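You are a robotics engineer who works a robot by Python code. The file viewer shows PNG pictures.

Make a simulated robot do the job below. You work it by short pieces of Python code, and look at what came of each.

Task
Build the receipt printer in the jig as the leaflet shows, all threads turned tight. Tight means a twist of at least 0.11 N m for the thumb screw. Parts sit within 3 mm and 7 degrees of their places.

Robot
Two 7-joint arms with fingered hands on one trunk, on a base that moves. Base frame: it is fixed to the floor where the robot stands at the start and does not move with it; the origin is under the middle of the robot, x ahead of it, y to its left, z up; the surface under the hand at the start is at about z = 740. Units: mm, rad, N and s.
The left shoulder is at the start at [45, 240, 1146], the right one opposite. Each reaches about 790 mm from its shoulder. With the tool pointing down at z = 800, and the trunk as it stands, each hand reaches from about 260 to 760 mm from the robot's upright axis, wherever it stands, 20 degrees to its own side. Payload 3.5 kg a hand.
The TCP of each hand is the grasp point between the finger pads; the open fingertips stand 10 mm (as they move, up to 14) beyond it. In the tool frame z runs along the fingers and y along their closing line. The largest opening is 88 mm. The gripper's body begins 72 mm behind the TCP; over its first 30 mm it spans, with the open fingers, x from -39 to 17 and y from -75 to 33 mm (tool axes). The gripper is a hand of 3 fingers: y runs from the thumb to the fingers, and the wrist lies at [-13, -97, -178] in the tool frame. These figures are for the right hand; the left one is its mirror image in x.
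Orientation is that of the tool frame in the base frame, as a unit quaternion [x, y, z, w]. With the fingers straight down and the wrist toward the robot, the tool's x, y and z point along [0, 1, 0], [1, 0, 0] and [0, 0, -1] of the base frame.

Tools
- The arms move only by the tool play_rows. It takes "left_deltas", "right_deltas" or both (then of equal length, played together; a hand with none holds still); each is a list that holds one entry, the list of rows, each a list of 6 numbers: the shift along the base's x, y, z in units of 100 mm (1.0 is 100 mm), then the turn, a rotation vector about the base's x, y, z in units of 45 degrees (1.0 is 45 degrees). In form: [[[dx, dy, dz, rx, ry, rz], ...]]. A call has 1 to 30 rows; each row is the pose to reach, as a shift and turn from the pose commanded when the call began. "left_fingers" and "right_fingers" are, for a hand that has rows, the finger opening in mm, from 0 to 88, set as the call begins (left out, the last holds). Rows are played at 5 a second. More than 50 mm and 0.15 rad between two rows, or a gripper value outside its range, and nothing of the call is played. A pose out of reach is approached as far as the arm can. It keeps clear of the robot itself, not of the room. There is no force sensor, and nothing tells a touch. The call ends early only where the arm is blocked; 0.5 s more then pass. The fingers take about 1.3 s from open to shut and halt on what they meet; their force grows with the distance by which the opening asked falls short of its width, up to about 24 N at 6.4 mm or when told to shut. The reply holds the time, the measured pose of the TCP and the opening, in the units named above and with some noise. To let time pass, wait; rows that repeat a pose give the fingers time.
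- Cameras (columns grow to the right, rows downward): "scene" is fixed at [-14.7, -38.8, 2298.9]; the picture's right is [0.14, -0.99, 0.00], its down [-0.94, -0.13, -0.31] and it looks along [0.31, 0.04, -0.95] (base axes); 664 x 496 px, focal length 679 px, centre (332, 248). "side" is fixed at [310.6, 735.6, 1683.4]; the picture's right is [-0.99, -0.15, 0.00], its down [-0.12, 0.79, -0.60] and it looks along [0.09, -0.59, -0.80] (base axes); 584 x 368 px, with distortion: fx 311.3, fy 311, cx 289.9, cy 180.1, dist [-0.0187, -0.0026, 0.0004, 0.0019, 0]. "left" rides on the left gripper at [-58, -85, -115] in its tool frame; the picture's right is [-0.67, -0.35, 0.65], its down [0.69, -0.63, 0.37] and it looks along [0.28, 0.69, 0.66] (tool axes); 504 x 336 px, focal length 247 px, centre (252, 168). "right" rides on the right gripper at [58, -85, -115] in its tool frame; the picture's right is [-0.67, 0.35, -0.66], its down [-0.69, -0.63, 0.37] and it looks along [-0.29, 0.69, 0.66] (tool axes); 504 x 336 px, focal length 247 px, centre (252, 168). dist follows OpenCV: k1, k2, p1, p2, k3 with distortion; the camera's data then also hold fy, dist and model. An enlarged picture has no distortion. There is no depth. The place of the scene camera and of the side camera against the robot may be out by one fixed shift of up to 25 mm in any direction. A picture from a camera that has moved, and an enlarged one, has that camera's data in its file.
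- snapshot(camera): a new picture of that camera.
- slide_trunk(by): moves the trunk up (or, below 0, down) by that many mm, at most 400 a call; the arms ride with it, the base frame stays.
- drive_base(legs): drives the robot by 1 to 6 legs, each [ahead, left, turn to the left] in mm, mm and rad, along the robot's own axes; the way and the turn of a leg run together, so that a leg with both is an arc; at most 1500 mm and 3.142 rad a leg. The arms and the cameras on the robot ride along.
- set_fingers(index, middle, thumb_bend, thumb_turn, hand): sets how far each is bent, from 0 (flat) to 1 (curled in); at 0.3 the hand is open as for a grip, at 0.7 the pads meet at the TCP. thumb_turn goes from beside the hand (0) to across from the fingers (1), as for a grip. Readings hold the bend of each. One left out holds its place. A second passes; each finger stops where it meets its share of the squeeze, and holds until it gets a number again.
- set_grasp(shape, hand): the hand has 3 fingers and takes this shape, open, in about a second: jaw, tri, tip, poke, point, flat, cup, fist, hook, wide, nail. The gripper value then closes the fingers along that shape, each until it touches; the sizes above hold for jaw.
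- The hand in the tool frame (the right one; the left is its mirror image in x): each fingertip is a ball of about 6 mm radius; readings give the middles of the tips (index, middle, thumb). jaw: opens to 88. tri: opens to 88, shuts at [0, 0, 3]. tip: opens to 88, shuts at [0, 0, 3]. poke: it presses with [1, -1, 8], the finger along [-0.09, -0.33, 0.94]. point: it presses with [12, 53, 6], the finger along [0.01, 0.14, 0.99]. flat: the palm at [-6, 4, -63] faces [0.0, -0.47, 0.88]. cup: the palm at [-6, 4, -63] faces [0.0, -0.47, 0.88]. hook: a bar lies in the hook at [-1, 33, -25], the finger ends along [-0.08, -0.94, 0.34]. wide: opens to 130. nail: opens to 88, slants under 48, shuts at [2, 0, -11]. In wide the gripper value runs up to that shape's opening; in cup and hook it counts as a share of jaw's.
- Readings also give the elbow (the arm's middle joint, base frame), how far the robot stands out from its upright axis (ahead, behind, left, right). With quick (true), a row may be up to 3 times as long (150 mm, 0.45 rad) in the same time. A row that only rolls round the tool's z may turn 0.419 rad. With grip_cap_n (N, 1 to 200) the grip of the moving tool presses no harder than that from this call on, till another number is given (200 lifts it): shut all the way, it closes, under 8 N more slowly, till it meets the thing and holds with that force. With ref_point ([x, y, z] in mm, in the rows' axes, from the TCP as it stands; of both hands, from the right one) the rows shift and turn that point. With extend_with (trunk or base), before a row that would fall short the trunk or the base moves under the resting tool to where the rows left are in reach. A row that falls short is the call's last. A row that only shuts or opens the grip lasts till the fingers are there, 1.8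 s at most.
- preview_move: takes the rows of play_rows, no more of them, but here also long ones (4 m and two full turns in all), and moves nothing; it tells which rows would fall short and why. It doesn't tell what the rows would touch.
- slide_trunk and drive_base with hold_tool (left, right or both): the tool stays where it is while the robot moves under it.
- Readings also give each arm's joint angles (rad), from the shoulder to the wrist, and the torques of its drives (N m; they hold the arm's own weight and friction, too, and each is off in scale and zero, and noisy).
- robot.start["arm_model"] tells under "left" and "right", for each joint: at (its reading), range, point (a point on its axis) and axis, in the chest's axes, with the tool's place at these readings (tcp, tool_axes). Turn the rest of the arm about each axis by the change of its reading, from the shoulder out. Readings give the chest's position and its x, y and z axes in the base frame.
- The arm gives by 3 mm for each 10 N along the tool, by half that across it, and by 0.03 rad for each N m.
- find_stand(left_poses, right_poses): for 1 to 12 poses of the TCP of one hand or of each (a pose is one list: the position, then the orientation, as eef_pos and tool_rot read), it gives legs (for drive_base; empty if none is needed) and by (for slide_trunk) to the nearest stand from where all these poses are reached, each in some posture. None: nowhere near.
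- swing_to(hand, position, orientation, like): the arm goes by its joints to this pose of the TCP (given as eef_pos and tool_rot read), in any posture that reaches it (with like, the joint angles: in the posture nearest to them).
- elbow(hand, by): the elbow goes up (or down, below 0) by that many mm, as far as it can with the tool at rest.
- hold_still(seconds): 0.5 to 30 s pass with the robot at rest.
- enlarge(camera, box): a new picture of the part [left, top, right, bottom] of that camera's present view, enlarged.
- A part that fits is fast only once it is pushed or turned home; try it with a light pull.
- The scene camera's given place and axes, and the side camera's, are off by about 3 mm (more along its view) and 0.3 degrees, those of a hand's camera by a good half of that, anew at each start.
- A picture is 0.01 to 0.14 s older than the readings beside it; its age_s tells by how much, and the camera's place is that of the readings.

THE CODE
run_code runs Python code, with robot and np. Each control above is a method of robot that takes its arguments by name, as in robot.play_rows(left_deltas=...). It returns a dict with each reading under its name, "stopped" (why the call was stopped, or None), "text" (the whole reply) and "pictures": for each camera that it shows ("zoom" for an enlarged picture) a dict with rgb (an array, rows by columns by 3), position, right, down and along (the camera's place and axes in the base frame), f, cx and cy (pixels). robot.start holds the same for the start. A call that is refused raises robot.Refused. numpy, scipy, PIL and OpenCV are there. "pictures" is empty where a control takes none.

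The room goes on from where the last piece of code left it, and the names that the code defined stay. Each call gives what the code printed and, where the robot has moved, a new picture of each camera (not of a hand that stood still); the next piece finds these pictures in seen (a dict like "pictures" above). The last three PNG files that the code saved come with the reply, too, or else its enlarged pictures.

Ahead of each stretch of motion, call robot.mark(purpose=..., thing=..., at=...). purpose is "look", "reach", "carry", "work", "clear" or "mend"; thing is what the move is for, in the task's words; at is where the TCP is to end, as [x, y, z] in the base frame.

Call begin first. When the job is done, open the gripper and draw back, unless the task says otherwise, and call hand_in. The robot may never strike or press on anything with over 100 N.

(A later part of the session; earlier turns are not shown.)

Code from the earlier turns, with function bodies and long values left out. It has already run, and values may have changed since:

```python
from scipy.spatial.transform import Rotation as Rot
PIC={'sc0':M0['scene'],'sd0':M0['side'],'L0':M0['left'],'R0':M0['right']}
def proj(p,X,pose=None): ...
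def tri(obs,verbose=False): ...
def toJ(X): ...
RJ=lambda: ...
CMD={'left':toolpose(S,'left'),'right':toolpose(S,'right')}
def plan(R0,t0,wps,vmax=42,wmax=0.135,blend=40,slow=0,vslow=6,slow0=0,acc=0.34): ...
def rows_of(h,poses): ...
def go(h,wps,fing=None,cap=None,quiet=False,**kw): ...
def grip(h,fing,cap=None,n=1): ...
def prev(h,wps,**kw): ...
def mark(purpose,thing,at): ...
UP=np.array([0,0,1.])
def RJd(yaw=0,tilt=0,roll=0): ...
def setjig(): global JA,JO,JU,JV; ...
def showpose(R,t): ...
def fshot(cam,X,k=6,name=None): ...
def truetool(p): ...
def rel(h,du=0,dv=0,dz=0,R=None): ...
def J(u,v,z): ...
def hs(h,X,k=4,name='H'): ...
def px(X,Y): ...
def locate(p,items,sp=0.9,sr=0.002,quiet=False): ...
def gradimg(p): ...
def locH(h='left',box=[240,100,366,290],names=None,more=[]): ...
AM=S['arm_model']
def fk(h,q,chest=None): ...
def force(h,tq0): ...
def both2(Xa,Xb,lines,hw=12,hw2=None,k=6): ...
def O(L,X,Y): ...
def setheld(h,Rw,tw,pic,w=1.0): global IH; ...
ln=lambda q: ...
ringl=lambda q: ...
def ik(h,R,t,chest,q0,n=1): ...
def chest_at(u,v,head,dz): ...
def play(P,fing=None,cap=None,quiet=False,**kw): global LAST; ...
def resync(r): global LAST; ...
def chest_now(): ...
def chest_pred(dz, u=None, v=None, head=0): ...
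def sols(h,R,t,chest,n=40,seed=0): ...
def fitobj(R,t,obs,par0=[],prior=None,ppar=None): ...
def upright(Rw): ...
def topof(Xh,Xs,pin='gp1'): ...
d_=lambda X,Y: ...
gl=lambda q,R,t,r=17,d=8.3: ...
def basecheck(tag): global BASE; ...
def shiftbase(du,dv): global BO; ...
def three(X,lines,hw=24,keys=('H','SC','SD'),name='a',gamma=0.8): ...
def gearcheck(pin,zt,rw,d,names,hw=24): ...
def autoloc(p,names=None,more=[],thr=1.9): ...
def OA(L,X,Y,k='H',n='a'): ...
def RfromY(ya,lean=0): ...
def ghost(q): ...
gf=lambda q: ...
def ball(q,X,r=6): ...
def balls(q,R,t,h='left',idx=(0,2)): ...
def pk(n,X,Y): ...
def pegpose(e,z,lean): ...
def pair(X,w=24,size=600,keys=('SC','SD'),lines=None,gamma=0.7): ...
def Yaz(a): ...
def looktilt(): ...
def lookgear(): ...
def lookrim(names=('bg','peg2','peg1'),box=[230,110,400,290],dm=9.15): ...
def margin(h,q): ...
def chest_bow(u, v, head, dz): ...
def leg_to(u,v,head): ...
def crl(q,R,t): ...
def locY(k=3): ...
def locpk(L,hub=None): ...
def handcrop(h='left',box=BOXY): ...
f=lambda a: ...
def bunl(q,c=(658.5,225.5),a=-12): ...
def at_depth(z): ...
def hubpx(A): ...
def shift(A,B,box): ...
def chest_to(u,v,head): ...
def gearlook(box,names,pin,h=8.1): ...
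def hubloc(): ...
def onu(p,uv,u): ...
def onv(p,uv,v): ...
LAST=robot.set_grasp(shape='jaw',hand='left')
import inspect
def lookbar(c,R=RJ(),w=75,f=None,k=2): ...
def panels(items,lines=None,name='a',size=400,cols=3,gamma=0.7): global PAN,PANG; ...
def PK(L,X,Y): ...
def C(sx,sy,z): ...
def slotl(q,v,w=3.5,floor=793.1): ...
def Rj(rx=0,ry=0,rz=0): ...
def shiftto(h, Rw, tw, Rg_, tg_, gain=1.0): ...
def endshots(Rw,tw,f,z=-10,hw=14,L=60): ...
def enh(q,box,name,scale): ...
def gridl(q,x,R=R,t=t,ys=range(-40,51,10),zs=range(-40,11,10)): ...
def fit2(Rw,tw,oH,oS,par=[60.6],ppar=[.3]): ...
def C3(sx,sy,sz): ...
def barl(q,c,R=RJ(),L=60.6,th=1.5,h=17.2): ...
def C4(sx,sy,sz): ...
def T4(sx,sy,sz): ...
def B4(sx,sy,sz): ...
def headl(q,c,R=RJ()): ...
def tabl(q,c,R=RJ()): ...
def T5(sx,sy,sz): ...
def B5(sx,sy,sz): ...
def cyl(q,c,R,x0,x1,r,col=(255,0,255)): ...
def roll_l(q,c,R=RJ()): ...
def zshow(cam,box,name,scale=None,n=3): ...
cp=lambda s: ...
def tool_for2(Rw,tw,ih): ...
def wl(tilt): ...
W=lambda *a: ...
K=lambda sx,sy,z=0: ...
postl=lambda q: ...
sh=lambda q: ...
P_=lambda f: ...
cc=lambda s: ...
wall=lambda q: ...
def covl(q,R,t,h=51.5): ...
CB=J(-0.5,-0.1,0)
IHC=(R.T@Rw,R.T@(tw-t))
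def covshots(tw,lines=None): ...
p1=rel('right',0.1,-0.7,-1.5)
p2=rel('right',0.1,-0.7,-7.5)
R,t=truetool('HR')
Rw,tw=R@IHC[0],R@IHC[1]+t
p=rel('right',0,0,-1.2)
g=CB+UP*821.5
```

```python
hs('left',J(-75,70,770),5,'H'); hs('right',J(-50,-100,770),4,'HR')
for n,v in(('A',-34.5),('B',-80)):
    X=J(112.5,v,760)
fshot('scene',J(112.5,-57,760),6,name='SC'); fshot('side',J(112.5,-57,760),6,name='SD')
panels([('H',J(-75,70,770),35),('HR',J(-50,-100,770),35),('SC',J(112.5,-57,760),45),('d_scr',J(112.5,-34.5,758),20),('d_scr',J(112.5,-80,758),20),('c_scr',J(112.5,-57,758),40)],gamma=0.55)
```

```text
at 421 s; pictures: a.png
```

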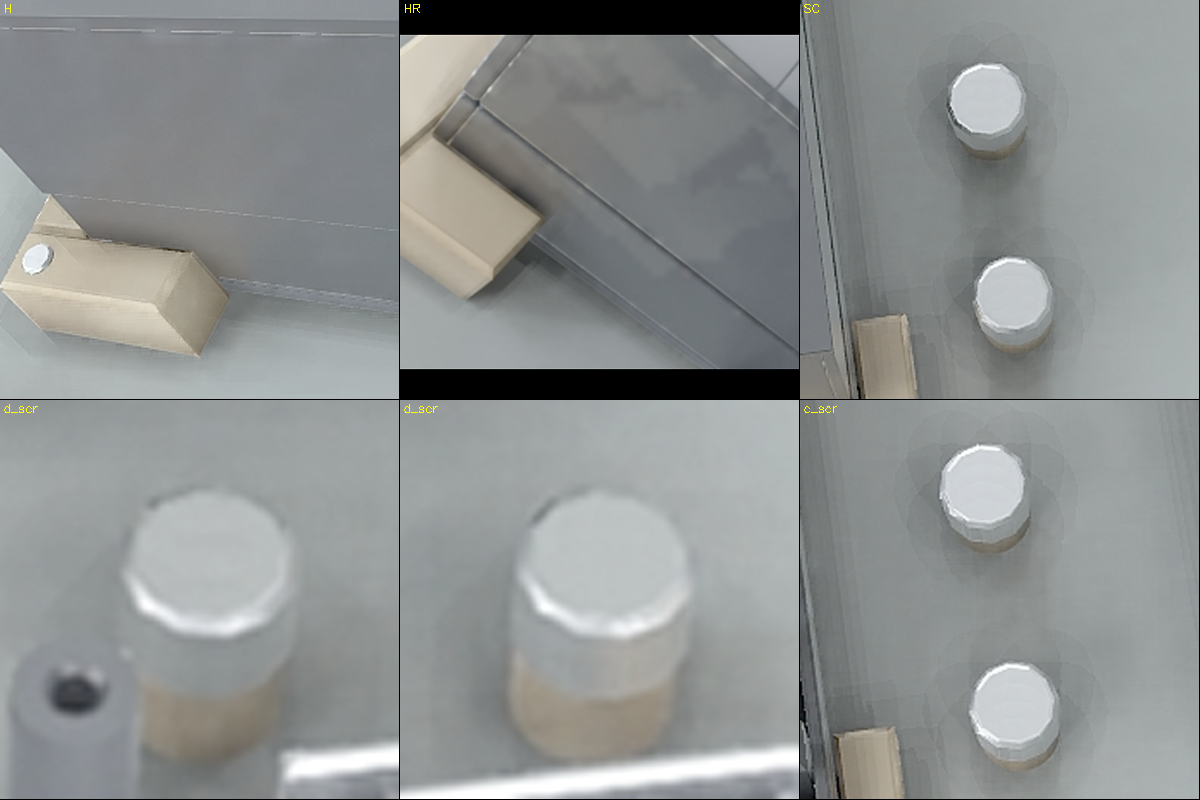

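```python
SCR={}
for n,a,b in(('A',(209,557),(984,485)),('B',(603,559),(1015,703))):
    oa,ob=PK(0,*a),PK(0,*b); SCR[n]=tri([(oa[0],oa[2]),(ob[0],ob[2])],True); print(n,toJ(SCR[n]))
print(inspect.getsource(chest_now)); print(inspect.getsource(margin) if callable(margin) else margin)
ch=chest_now()
for h in('right','left'):
    print(h,np.round(AM[h]['range'],2).tolist(),LAST[h+'_joint angles'])
    for nm,P in(('postR',J(62.5,-12,832)),('postL',J(-63.5,-12,832)),('A',J(112.5,-34.5,763)),('B',J(112.5,-80,763))):
        out=[]
        for sgn in(1,-1):
            q=np.array(LAST[h+'_joint angles']); y0=(10 if h=='right' else -10)
            e,q=ik(h,RJd(y0),P,ch,q,6)
            if e>1.5: out.append('none'); continue
            y=y0
            while abs(y)<200:
                e,q2=ik(h,RJd(y+5*sgn),P,ch,q)
                if e>1.5: break
                y+=5*sgn; q=q2
            out.append(y)
        print(' ',nm,out)
```

```text
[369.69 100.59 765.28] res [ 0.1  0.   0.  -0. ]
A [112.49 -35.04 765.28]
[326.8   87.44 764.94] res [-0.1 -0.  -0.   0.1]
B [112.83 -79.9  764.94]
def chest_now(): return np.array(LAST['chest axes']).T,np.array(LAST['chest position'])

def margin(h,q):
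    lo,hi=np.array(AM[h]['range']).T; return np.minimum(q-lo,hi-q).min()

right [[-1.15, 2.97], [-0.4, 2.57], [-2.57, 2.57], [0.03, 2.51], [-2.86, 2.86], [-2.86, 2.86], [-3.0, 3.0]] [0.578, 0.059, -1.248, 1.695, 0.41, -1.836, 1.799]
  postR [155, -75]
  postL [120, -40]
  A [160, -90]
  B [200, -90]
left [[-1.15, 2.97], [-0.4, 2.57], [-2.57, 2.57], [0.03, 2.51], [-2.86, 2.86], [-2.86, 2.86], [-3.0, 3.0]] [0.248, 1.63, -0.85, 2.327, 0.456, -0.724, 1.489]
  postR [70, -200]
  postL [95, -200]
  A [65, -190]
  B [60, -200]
at 421 s; pictures: none, as the robot has not moved
```

```python
SCR['A']=J(112.5,-35.0,765.1); SCR['B']=J(112.8,-79.9,765.1)
c=toJ(CMD['right'][1]); Rc=CMD['right'][0]
Rp=RJd(0,0); tg=SCR['A']+JU*0.0+JV*0.3+UP*12
w1=[(J(c[0],c[1],848),Rc)]
wps=[(J(c[0],c[1],862),Rc,12),(J(112.5,-36,862),Rp,22),(tg,Rp)]
r=prev('right',wps,slow0=6,slow=10,vslow=8)
def knob(q,c,R=RJ(),sh=0):
    Rx=np.stack([R[:,2],R[:,0],R[:,1]],1)
    return cyl(q,c,Rx,-12,0,9)+(cyl(q,c,Rx,-12-sh,-12,2) if sh else [])
if 'every row' in r['text']:
    P=plan(*CMD['right'],wps,slow0=6,slow=10,vslow=8); k=next(i for i,x in enumerate(P) if x[0][2]>840)+1; print(len(P),k)
    mark('clear','top cover',P[k-1][0]); play({'right':P[:k]},quiet=True)
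    mark('reach','thumb screw',tg); play({'right':P[k:]},{'right':27})
    hs('right',SCR['A'],3,'HR'); R,t=truetool('HR'); print(toJ(t),LAST['right_fingertips'])
    fshot('scene',t,6,name='SC'); fshot('side',t,6,name='SD')
    panels([(k,SCR['A']+UP*5,35) for k in('HR','SC','SD')],lines=lambda q: knob(q,SCR['A'])+knob(q,SCR['B'])+balls(q,R,t,'right',(0,1,2)))
```

```text
10 rows: every row is in reach
right fingertips at the last pose, as now bent (base frame): [[397.0, 115.0, 775.0], [401.0, 101.0, 775.0], [341.0, 93.0, 777.0]]
10 3
right t=423.8 J [112.11 -36.28 777.4 ] off [-0.39 -1.58  0.3 ] rot off [-0.02 -0.16 -0.09] open 27.3 
[111.94 -35.5  778.12] [[4.3, 18.8, 3.1], [-10.6, 19.3, 2.2], [0.5, -20.1, 2.4]]
at 424 s; pictures: scene, right, side, a.png
```

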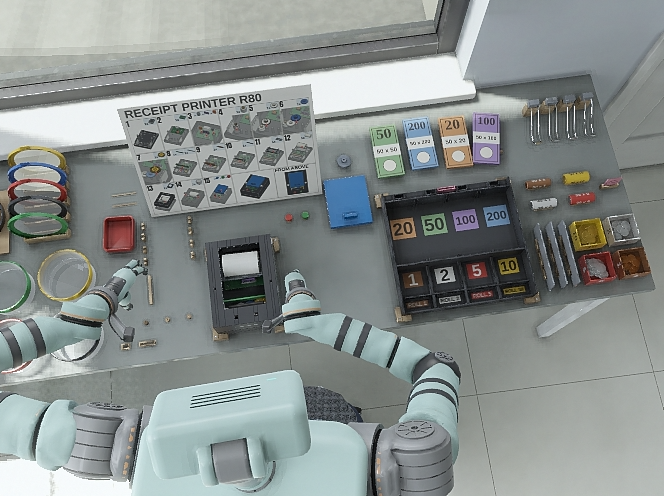

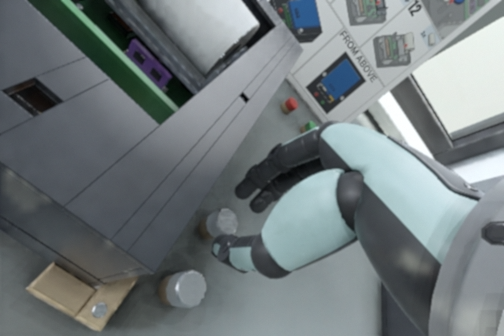

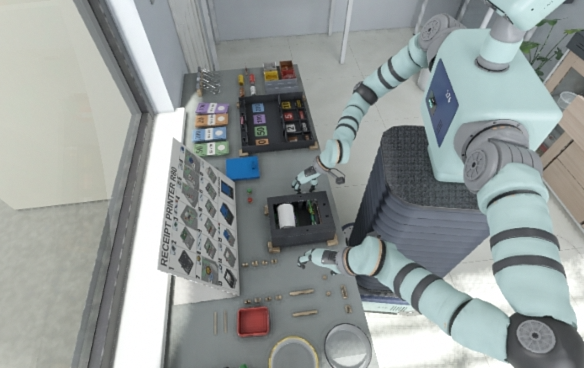

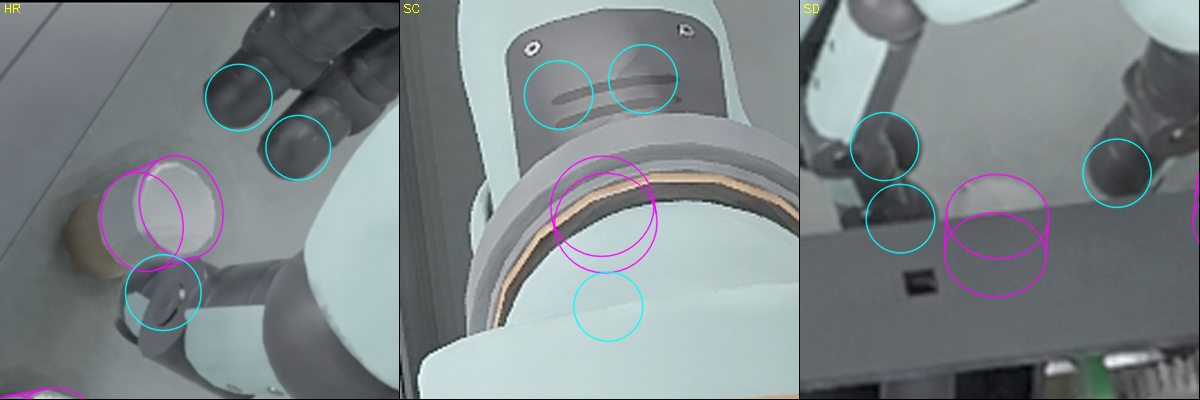

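```python
p=rel('right',-1.0,0.5,-14.6)
mark('reach','thumb screw',p[0])
go('right',[p],slow=20,vslow=5)
hs('right',SCR['A'],3,'HR'); R,t=truetool('HR'); c=toJ(t); print(c,R.T@(SCR['A']-t))
if 762.3<c[2]<764.7:
    grip('right',0,cap=5,n=2)
hs('right',SCR['A'],4,'HR'); R,t=truetool('HR'); print(toJ(t),LAST['right_fingertips'],R.T@(SCR['A']-t))
fshot('side',t,6,name='SD')
panels([(k,SCR['A']-UP*3,28) for k in('HR','SD')],size=500,cols=2,lines=lambda q: knob(q,SCR['A'])+balls(q,R,t,'right',(0,1,2)))
```

```text
right t=424.9 J [110.89 -33.72 763.2 ] off [-0.61  0.48  0.7 ] rot off [-0.02 -0.16 -0.09] open 27.3 
[110.3  -33.4  764.13] [-2.21 -1.6  -0.96]
right t=426.5 J [110.95 -33.85 763.5 ] off [-0.55  0.35  1.  ] rot off [-0.02 -0.16 -0.09] open 11.0 
[110.4  -33.49 764.37] [[4.7, 10.0, 4.5], [-9.2, 10.7, 3.6], [1.0, -12.2, 1.5]] [-2.1  -1.51 -0.73]
at 427 s; pictures: scene, right, side, a.png
```

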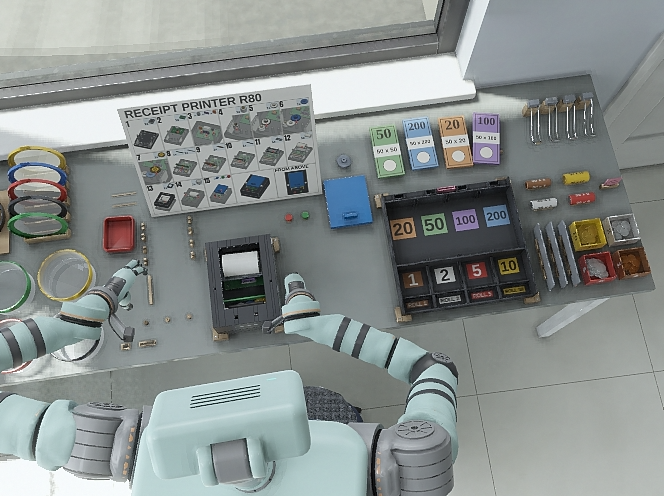

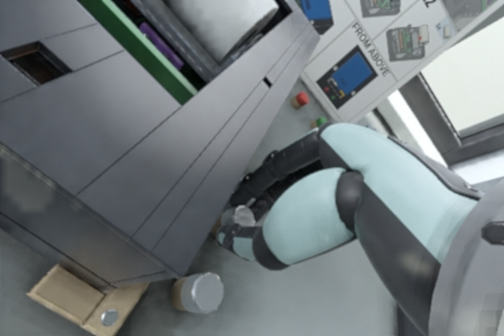

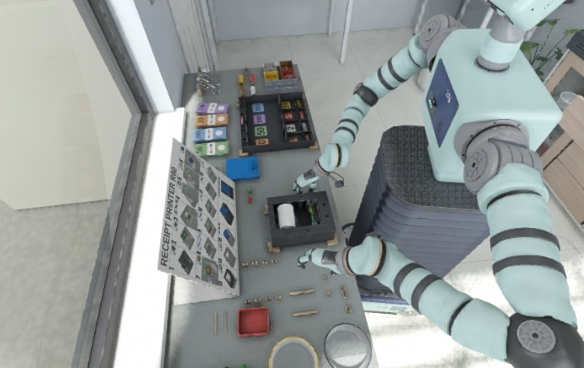

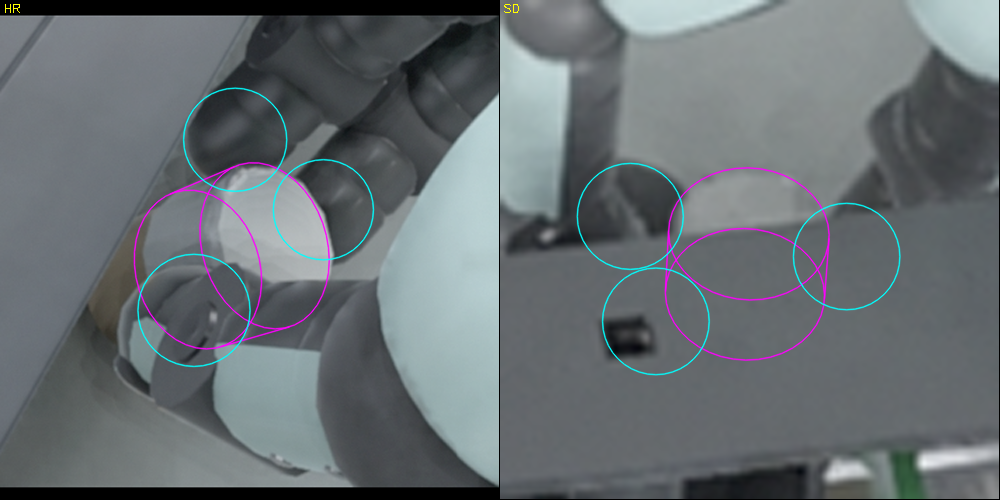

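```python
IHS=(R.T@RJ(),np.array([-1.8,-1.0,-0.9]))
HOLE={'R':J(62.5,-12.04,823),'L':J(-63.55,-12.22,823)}
def over(P,yaw,ih=None,tilt=0):
    R=RJd(yaw,tilt); return (P-R@(ih if ih is not None else IHS[1]),R)
c=toJ(CMD['right'][1])
def sweep(h,first,P,y0,y1,ih=None):
    ps=first+[over(P,y,ih) for y in np.linspace(y0,y1,max(2,int(abs(y1-y0)/12)+1))]
    r=robot.preview_move(**{h+'_deltas':[rows_of(h,ps)]}); print(y0,y1,r['text'][:500])
for y0,y1 in((120,-60),(100,-50),(80,-40)):
    first=[(J(c[0],c[1],870),RJd(0))]+[over(HOLE['R']+UP*50,y) for y in np.linspace(0,y0,7)[1:]]
    sweep('right',first,HOLE['R']+UP*14,y0,y1)
```

```text
120 -60 every row is in reach
right fingertips at the last pose, as now bent (base frame): [[389.0, 154.0, 833.0], [381.0, 143.0, 833.0], [370.0, 167.0, 836.0]]
100 -50 every row is in reach
right fingertips at the last pose, as now bent (base frame): [[390.0, 156.0, 833.0], [383.0, 144.0, 833.0], [368.0, 165.0, 836.0]]
80 -40 every row is in reach
right fingertips at the last pose, as now bent (base frame): [[390.0, 158.0, 833.0], [385.0, 145.0, 833.0], [367.0, 164.0, 836.0]]
at 427 s; pictures: scene, side
```

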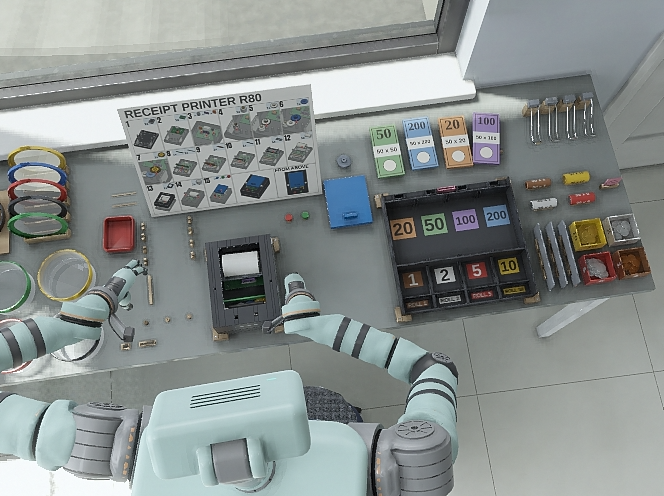

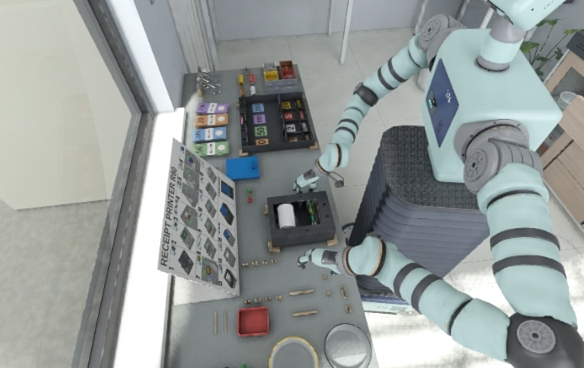

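```python
pH=over(HOLE['R']+UP*34,15)
wps=[(J(c[0],c[1],875),RJd(0),16),(pH[0]+UP*22,pH[1],10),pH]
mark('carry','thumb screw',pH[0])
go('right',wps,slow0=14,slow=8,vslow=6)
hs('right',pH[0],4,'HR'); R,t=truetool('HR'); Rw,tw=R@IHS[0],R@IHS[1]+t; showpose(Rw,tw); print(LAST['right_fingertips'])
fshot('scene',t,6,name='SC'); fshot('side',t,6,name='SD')
hl=lambda q,n='R':[(proj(q,np.array([HOLE[n]+RJ()@[a*3,b*3,0] for a,b in((-1,-1),(1,-1),(1,1),(-1,1),(-1,-1))])),(255,255,0))]
panels([(k,tw-UP*14,28) for k in('HR','SD')],size=600,cols=2,lines=lambda q: knob(q,tw,Rw,10)+hl(q),name='b')
panels([(k,tw-UP*14,28) for k in('HR','SD')],size=600,cols=2)
```

```text
right t=428.9 J [ 56.86 -10.2  858.3 ] off [-3.65  1.34  2.2 ] rot off [-0.08 -0.08 -0.02] open 11.7 
J [ 59.85 -11.   860.1 ] rot [-0.05  0.07 15.07]
[[5.2, 10.1, 2.8], [-9.2, 10.7, 3.6], [1.0, -12.2, 1.5]]
at 429 s; pictures: scene, right, side, b.png, a.png
```

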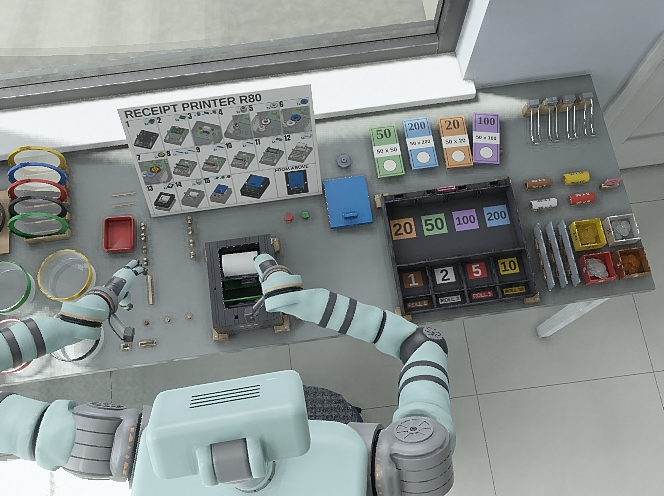

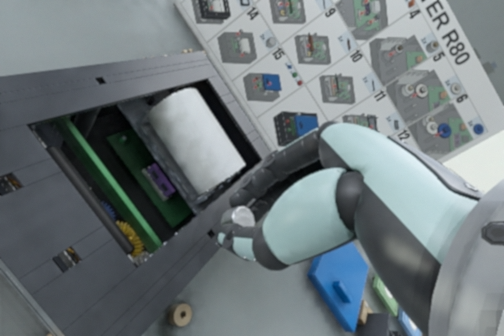

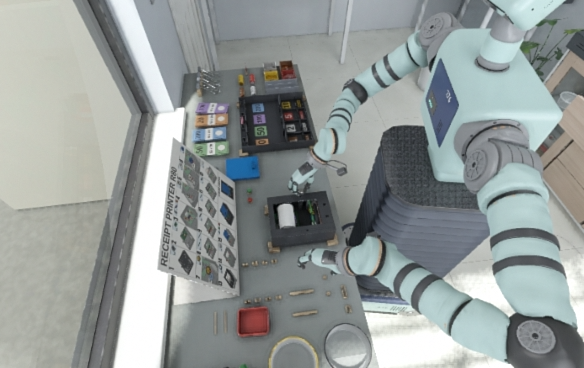

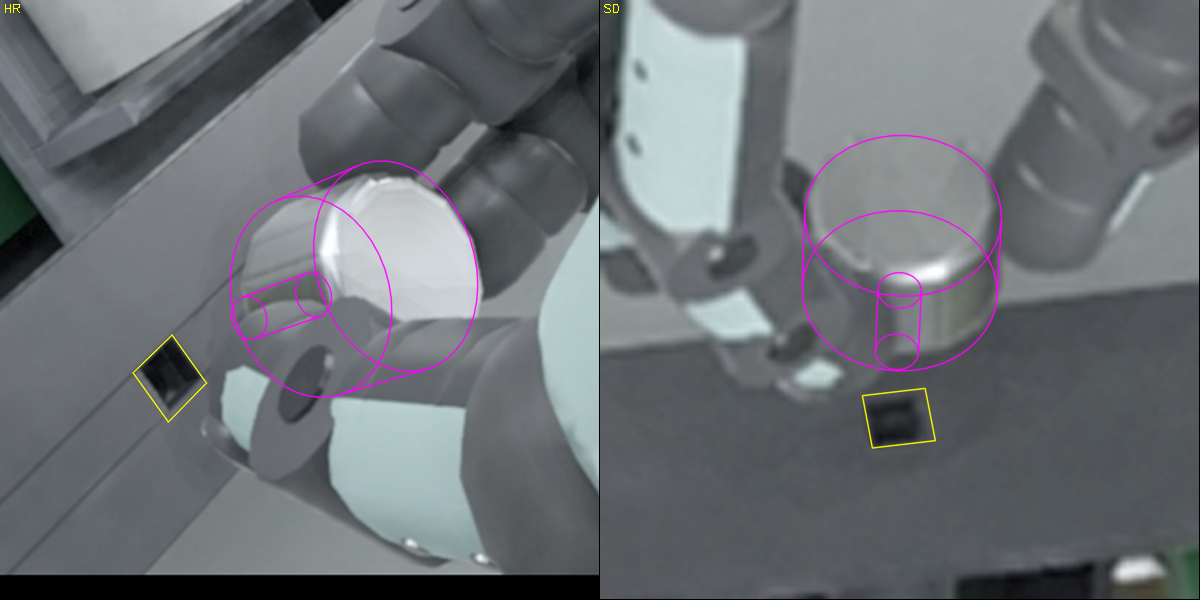

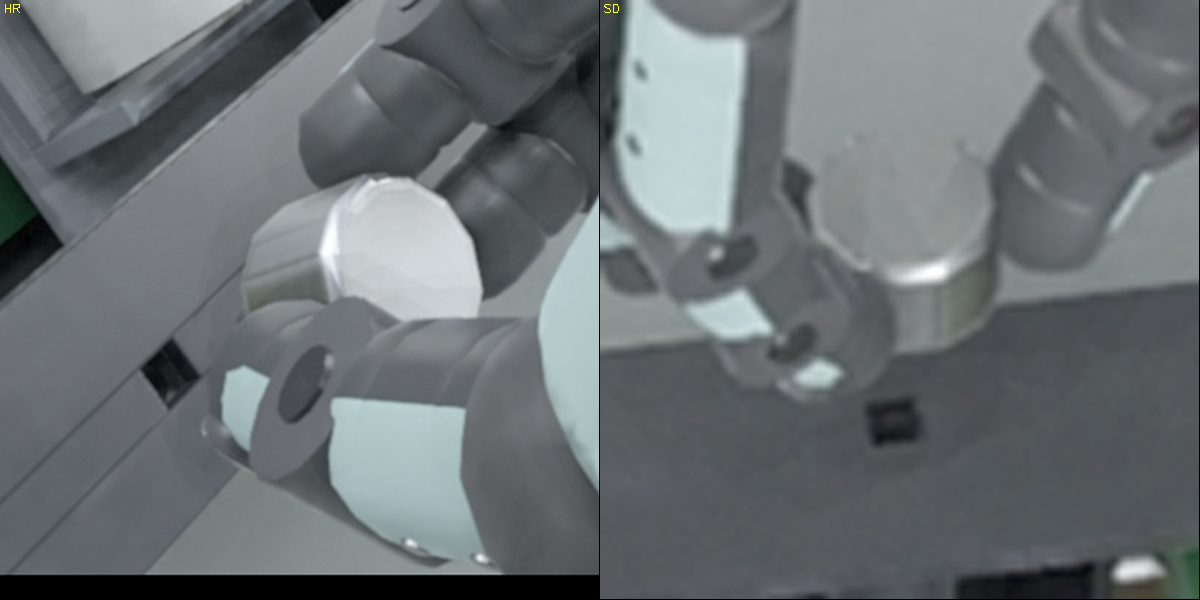

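```python
oh=PK(0,170,373); print(toJ(tri([('HR',oh[2]),('SD',PK(0,894,421)[2])],True)))
PIC['HR']['perr']=locate('HR',[(J(62.3,-11.6,823),oh[2])],sp=1.5,sr=0.0007)
obs=[PK(('c',7.6,0),338,252),PK(('c',7.7,0),440,197),PK(('c',7.7,0),478,270),PK(('c',7.6,0),385,180),PK(('c',8.6,-1),322,245),PK(('c',8.6,-1),340,197),PK(('c',8.6,-1),330,298),
PK(('c',8.6,-12),243,285),PK(('c',8.6,-12),252,232),PK(('c',8.6,-12),280,207),
PK((0,0,0),903,203),PK(('c',8.6,-1),910,283),PK(('c',8.6,-1),808,205),PK(('c',8.6,-12),915,352),PK(('c',8.6,-12),990,310),PK(('c',8.6,-12),965,338)]
Rk,tk=fitobj(RJ(),tw,obs,prior=[4,4,4,.1,.1,.001])
print(toJ(tk+Rk@[0,0,-22]))
def knob(q,c,R=RJ(),sh=0):
    Rx=np.stack([R[:,2],R[:,0],R[:,1]],1)
    return cyl(q,c,Rx,-12,-1,8.6)+cyl(q,c,Rx,0,0,7.6)[:1]+(cyl(q,c,Rx,-12-sh,-12,2) if sh else [])
panels([(k,tw-UP*14,28) for k in('HR','SD')],size=600,cols=2,lines=lambda q: knob(q,tk,Rk,10),name='b')
```

```text
[377.78 155.44 822.83] res [0.  0.  0.  0.1]
[ 62.24 -11.62 822.83]
perr [0.09 0.08 0.07] [-0. -0. -0.] res [0. 0.]
res/sigma [ 1.  -0.4  1.8 -0.3  0.4 -1.1 -0.5 -0.5  1.9 -0.6  0.3 -0.9  0.2  0.6 -0.7  0.9  0.8] par []
J [ 60.47 -11.18 861.46] rot [-0.09  2.01 -0.  ]
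[ 59.7  -11.21 839.47]
at 429 s; pictures: b.png
```

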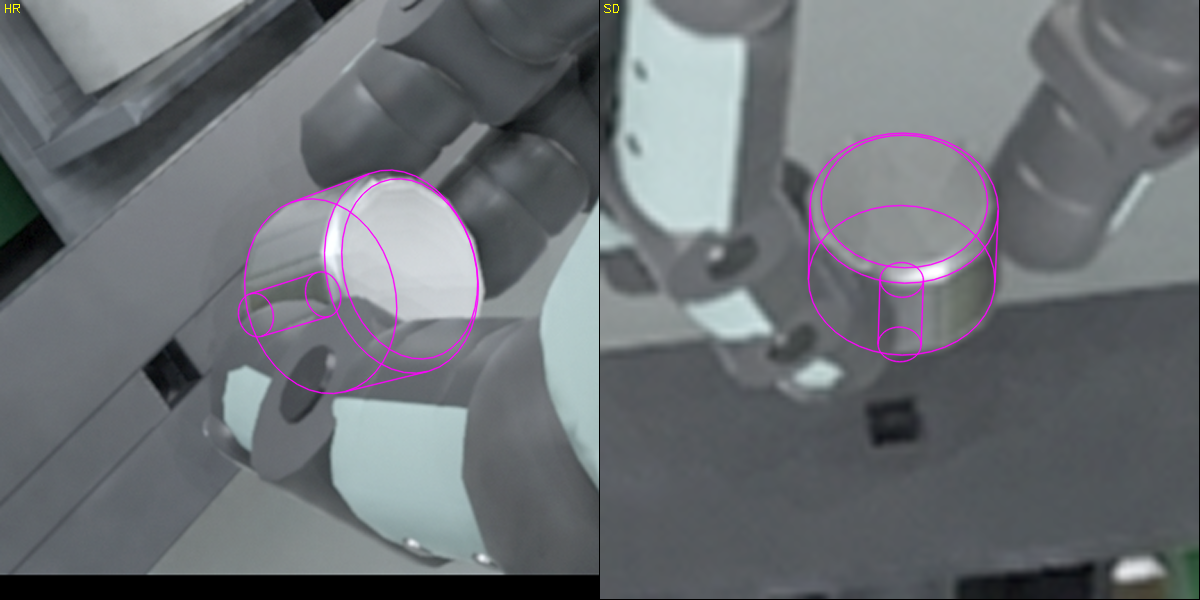

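```python
HOLE['R']=J(62.35,-11.75,823)
Rk=Rj(0,1.3,0); tk=J(60.4,-11.18,861.4)
R,t=truetool('HR'); IHS=(R.T@Rk,R.T@(tk-t)); print(IHS[1])
p=shiftto('right',Rk,tk,RJ(),HOLE['R']+UP*23,gain=0.8)
mark('carry','thumb screw',p[0])
go('right',[p],slow=10,vslow=4)
def scrshot(h,hole,ih,hw=22):
    k='HR' if h=='right' else 'H'
    hs(h,CMD[h][1]-UP*8,4,k); R,t=truetool(k); Rk,tk=R@ih[0],R@ih[1]+t; showpose(Rk,tk)
    fshot('side',t,6,name='SD')
    panels([(k_,tk-UP*9,hw) for k_ in(k,'SD')],size=600,cols=2,lines=lambda q: knob(q,tk,Rk)+[(proj(q,np.array([hole+RJ()@[a*2.4,b*2.4,0] for a,b in((-1,-1),(1,-1),(1,1),(-1,1),(-1,-1))])),(255,255,0))])
    return Rk,tk
Rk,tk=scrshot('right',HOLE['R'],IHS)
```

```text
[-2.18 -1.38 -2.13]
right t=430.3 J [ 62.41 -10.81 842.2 ] off [0.23 1.18 1.5 ] rot off [-0.1  -0.4  -0.02] open 11.7 
J [ 64.16 -11.64 844.55] rot [-0.03 -0.3  -0.05]
at 430 s; pictures: scene, right, side, a.png
```

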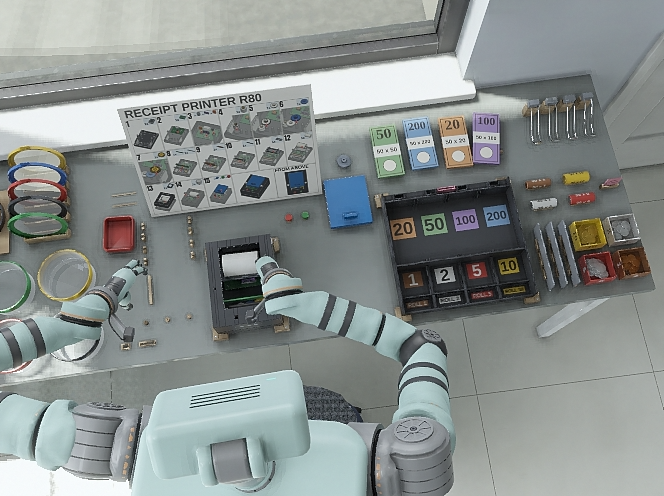

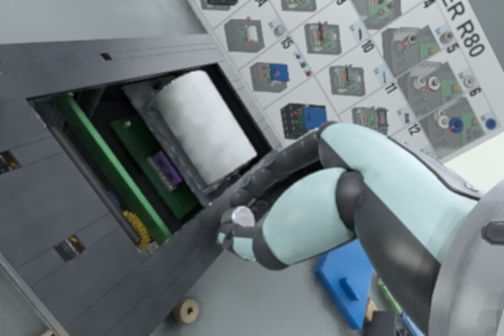

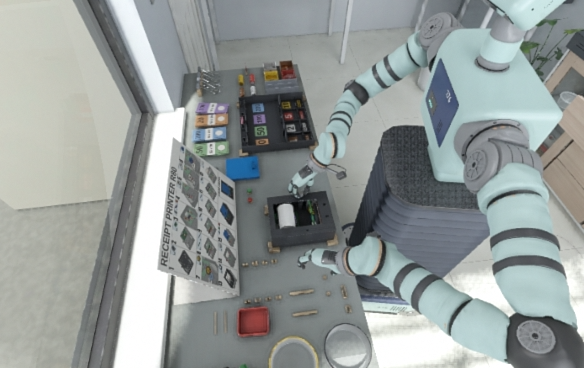

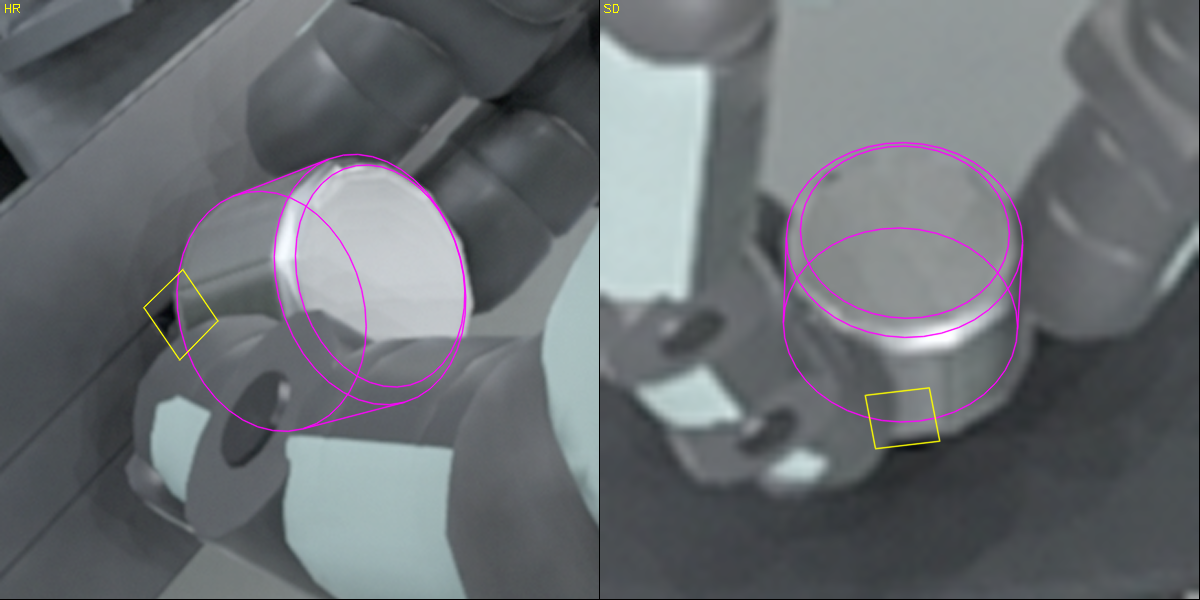

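```python
tq0=np.array(LAST['right_joint torques'])
p=rel('right',-0.15,0.2,-5.5)
mark('carry','thumb screw',p[0])
go('right',[p],slow=10,vslow=2)
print(force('right',tq0),LAST['right_fingertips'])
Rk,tk=scrshot('right',HOLE['R'],IHS)
```

```text
right t=431.3 J [ 61.07 -11.46 836.6 ] off [-0.96  0.34  1.4 ] rot off [-0.1  -0.4  -0.02] open 11.7 
[0.12 0.01 0.52] [[5.2, 10.1, 2.8], [-9.2, 10.7, 3.6], [1.0, -12.2, 1.5]]
J [ 63.13 -12.43 838.54] rot [-0.01 -0.3  -0.05]
at 431 s; pictures: scene, right, side, a.png
```

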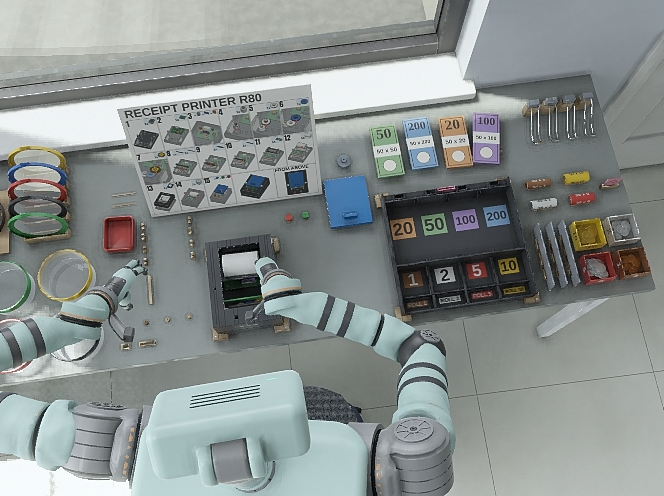

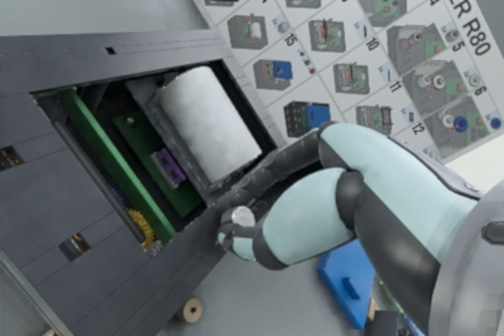

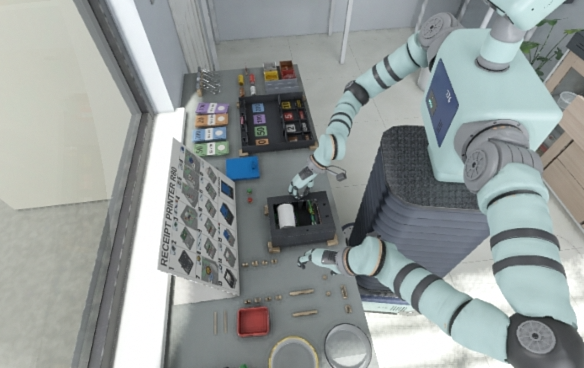

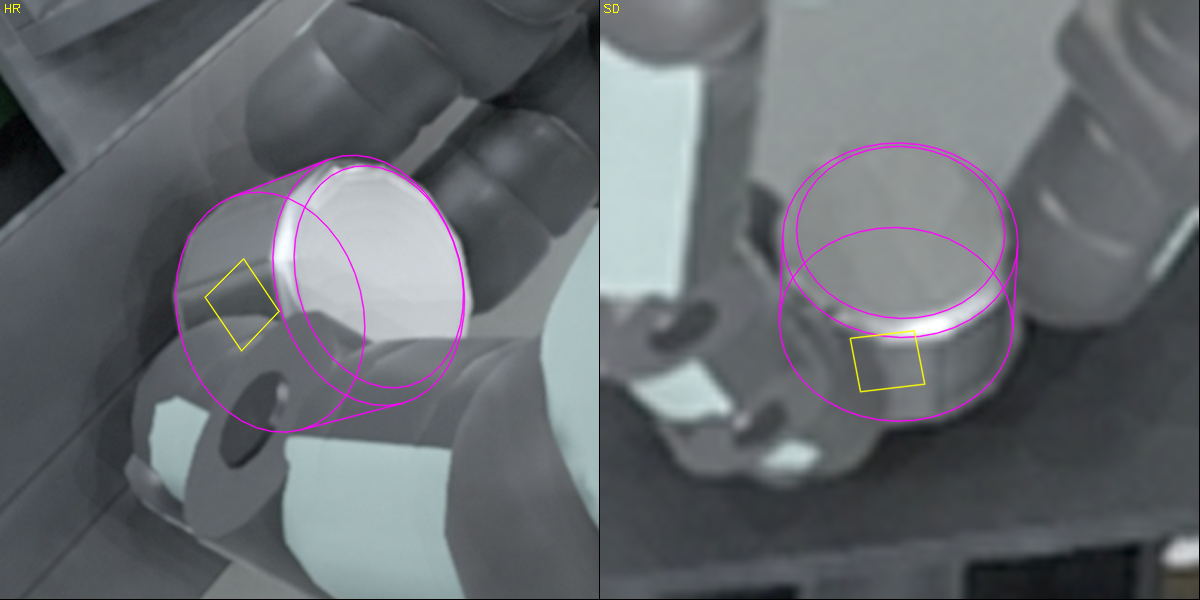

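```python
p=rel('right',0,0.4,-3.0)
mark('carry','thumb screw',p[0])
go('right',[p],slow=10,vslow=1.5)
print(force('right',tq0),LAST['right_fingertips'])
Rk,tk=scrshot('right',HOLE['R'],IHS)
```

```text
right t=431.9 J [ 60.36 -11.04 835.6 ] off [-1.67  0.36  3.4 ] rot off [-0.1  -0.4  -0.02] open 11.6 
[-0.27  1.26  2.45] [[5.2, 10.1, 2.8], [-9.2, 10.7, 3.6], [1.0, -12.2, 1.5]]
J [ 62.61 -11.92 837.4 ] rot [ 0.01 -0.33 -0.11]
at 432 s; pictures: scene, side, a.png
```

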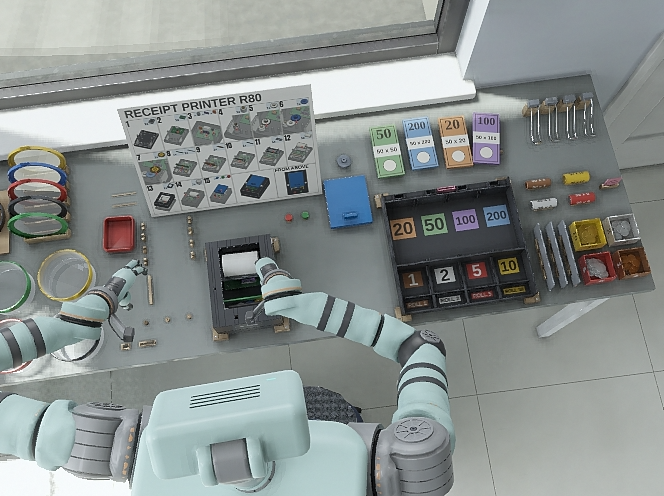

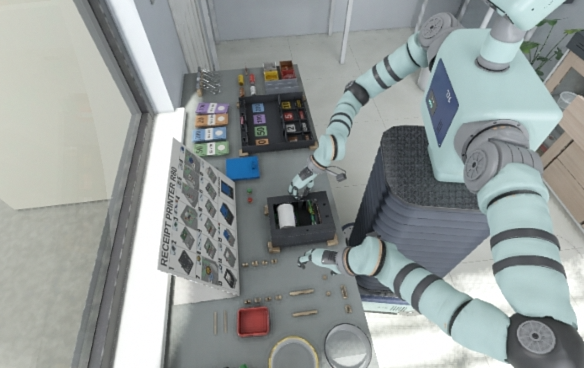

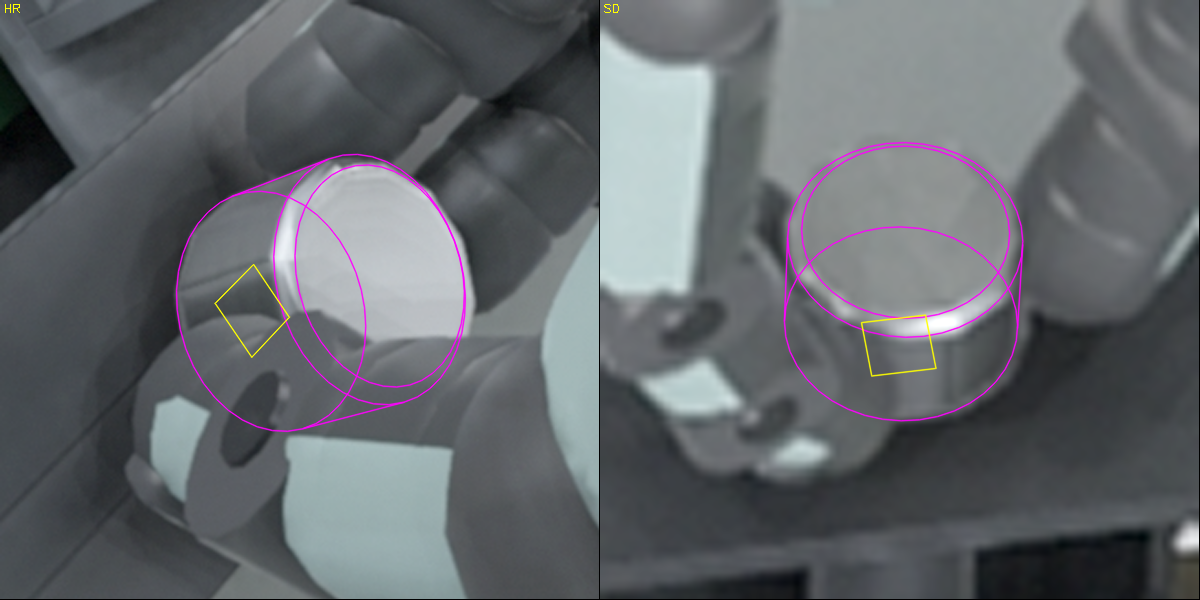

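```python
def yaw_of(R): y=RJ().T@R[:,1]; return np.degrees(np.arctan2(-y[0],y[1]))
def turnrows(h,deg,ih,dz=0,step=8.2,R0=None,t0=None,shift=np.zeros(3)):
    Rc,tc=(CMD[h] if R0 is None else (R0,t0)); ax=tc+Rc@ih
    n=int(np.ceil(abs(deg)/step))+1; w=np.ones(n); w[0]=w[-1]=0.5; s=np.cumsum(w)/w.sum(); out=[]
    for x in s:
        Q=Rot.from_euler('z',deg*x,degrees=True).as_matrix(); out.append((ax+Q@(tc-ax)+UP*dz*x+shift*x,Q@Rc))
    return out
P=turnrows('right',-70,IHS[1])
mark('work','thumb screw',P[-1][0])
play({'right':P})
print(force('right',tq0),LAST['right_fingertips'],LAST['right_joint angles'])
Rk,tk=scrshot('right',HOLE['R'],IHS)
```

```text
right t=435.0 J [ 61.48 -10.43 835.3 ] off [-2.86 -0.8   3.1 ] rot off [-0.21 -0.02 -0.01] open 8.4 
[-1.27  4.45  0.66] [[6.2, 10.9, 4.4], [-9.8, 11.7, 3.1], [-0.7, -12.5, 3.2]] [1.004, -0.016, -1.269, 1.286, 1.265, -2.412, 3.014]
J [ 61.18 -12.29 837.2 ] rot [ -0.05  -0.12 -70.01]
at 435 s; pictures: scene, right, side, a.png
```

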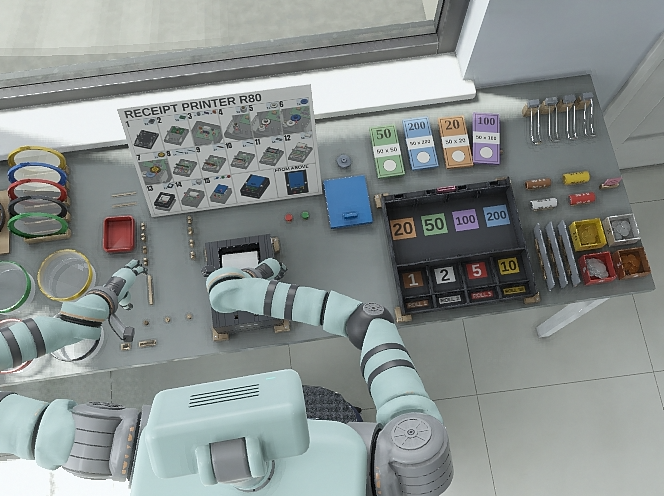

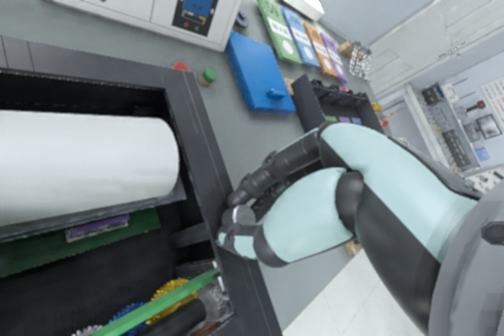

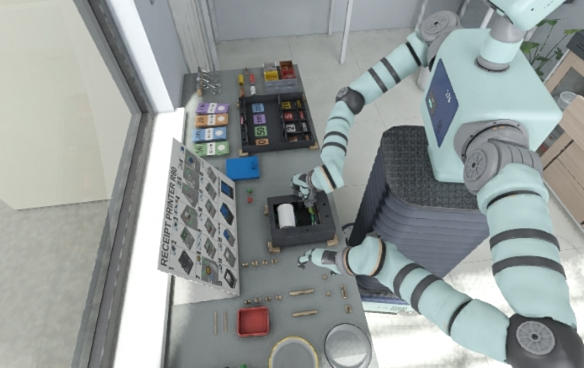

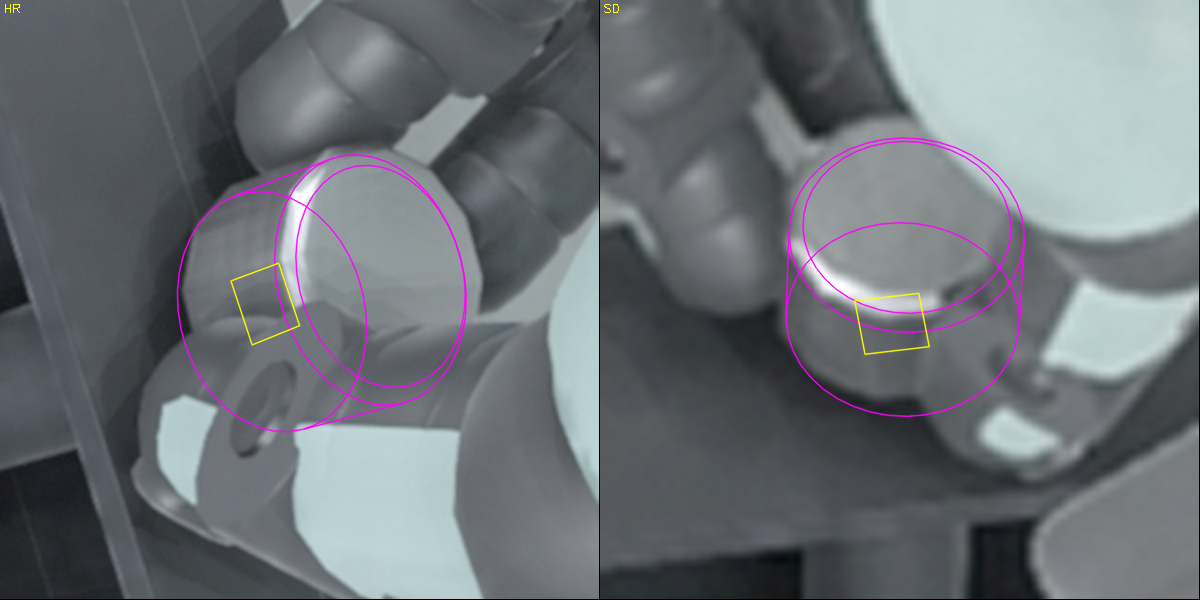

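```python
KA=np.array([-1.9,-0.6,-2.0])
Rc,tc=CMD['right']; print(yaw_of(Rc),toJ(tc+Rc@KA))
P=[(tc+UP*0.8,Rc)]*2+turnrows('right',170,KA,step=14,R0=Rc,t0=tc+UP*1.0,shift=-JU*1.5)
r=robot.preview_move(right_deltas=[rows_of('right',P)]); print(r['text'][:200])
mark('work','thumb screw',P[-1][0])
try:
    play({'right':P},{'right':30})
except robot.Refused as e:
    print('refused',e)
    P=[(tc+UP*0.8,Rc)]*2+turnrows('right',170,KA,step=8.3,R0=Rc,t0=tc+UP*1.0,shift=-JU*1.5); play({'right':P},{'right':30})
print(LAST['right_fingertips'],LAST['right_joint angles'])
def scrlook(h,hole,top,hw=24):
    k='HR' if h=='right' else 'H'; X=hole.copy(); X[2]=top
    hs(h,X-UP*5,4,k); R,t=truetool(k); print('tool',toJ(t),'knob in tool',R.T@(X-t))
    fshot('side',X,6,name='SD'); fshot('scene',X,6,name='SC')
    panels([(k_,X-UP*6,hw) for k_ in(k,'SD','SC')],lines=lambda q: knob(q,X))
scrlook('right',HOLE['R'],837.5)
```

```text
-55.00368691343817 [ 64.92 -11.49 834.25]
every row is in reach
right fingertips at the last pose, as now bent (base frame): [[364.0, 159.0, 830.0], [376.0, 170.0, 832.0], [384.0, 145.0, 832.0]]
right t=439.7 J [ 61.15 -13.99 834.2 ] off [-2.52 -0.57  1.  ] rot off [-0.01 -0.36 -0.03] open 28.0 
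[[4.8, 21.0, 3.4], [-9.1, 20.3, 3.9], [-1.1, -21.1, 3.1]] [1.754, 0.073, -2.457, 1.105, 0.12, 0.874, 0.714]
tool [ 61.14 -13.96 834.16] knob in tool [-1.56 -2.07 -3.29]
at 440 s; pictures: scene, right, side, a.png
```

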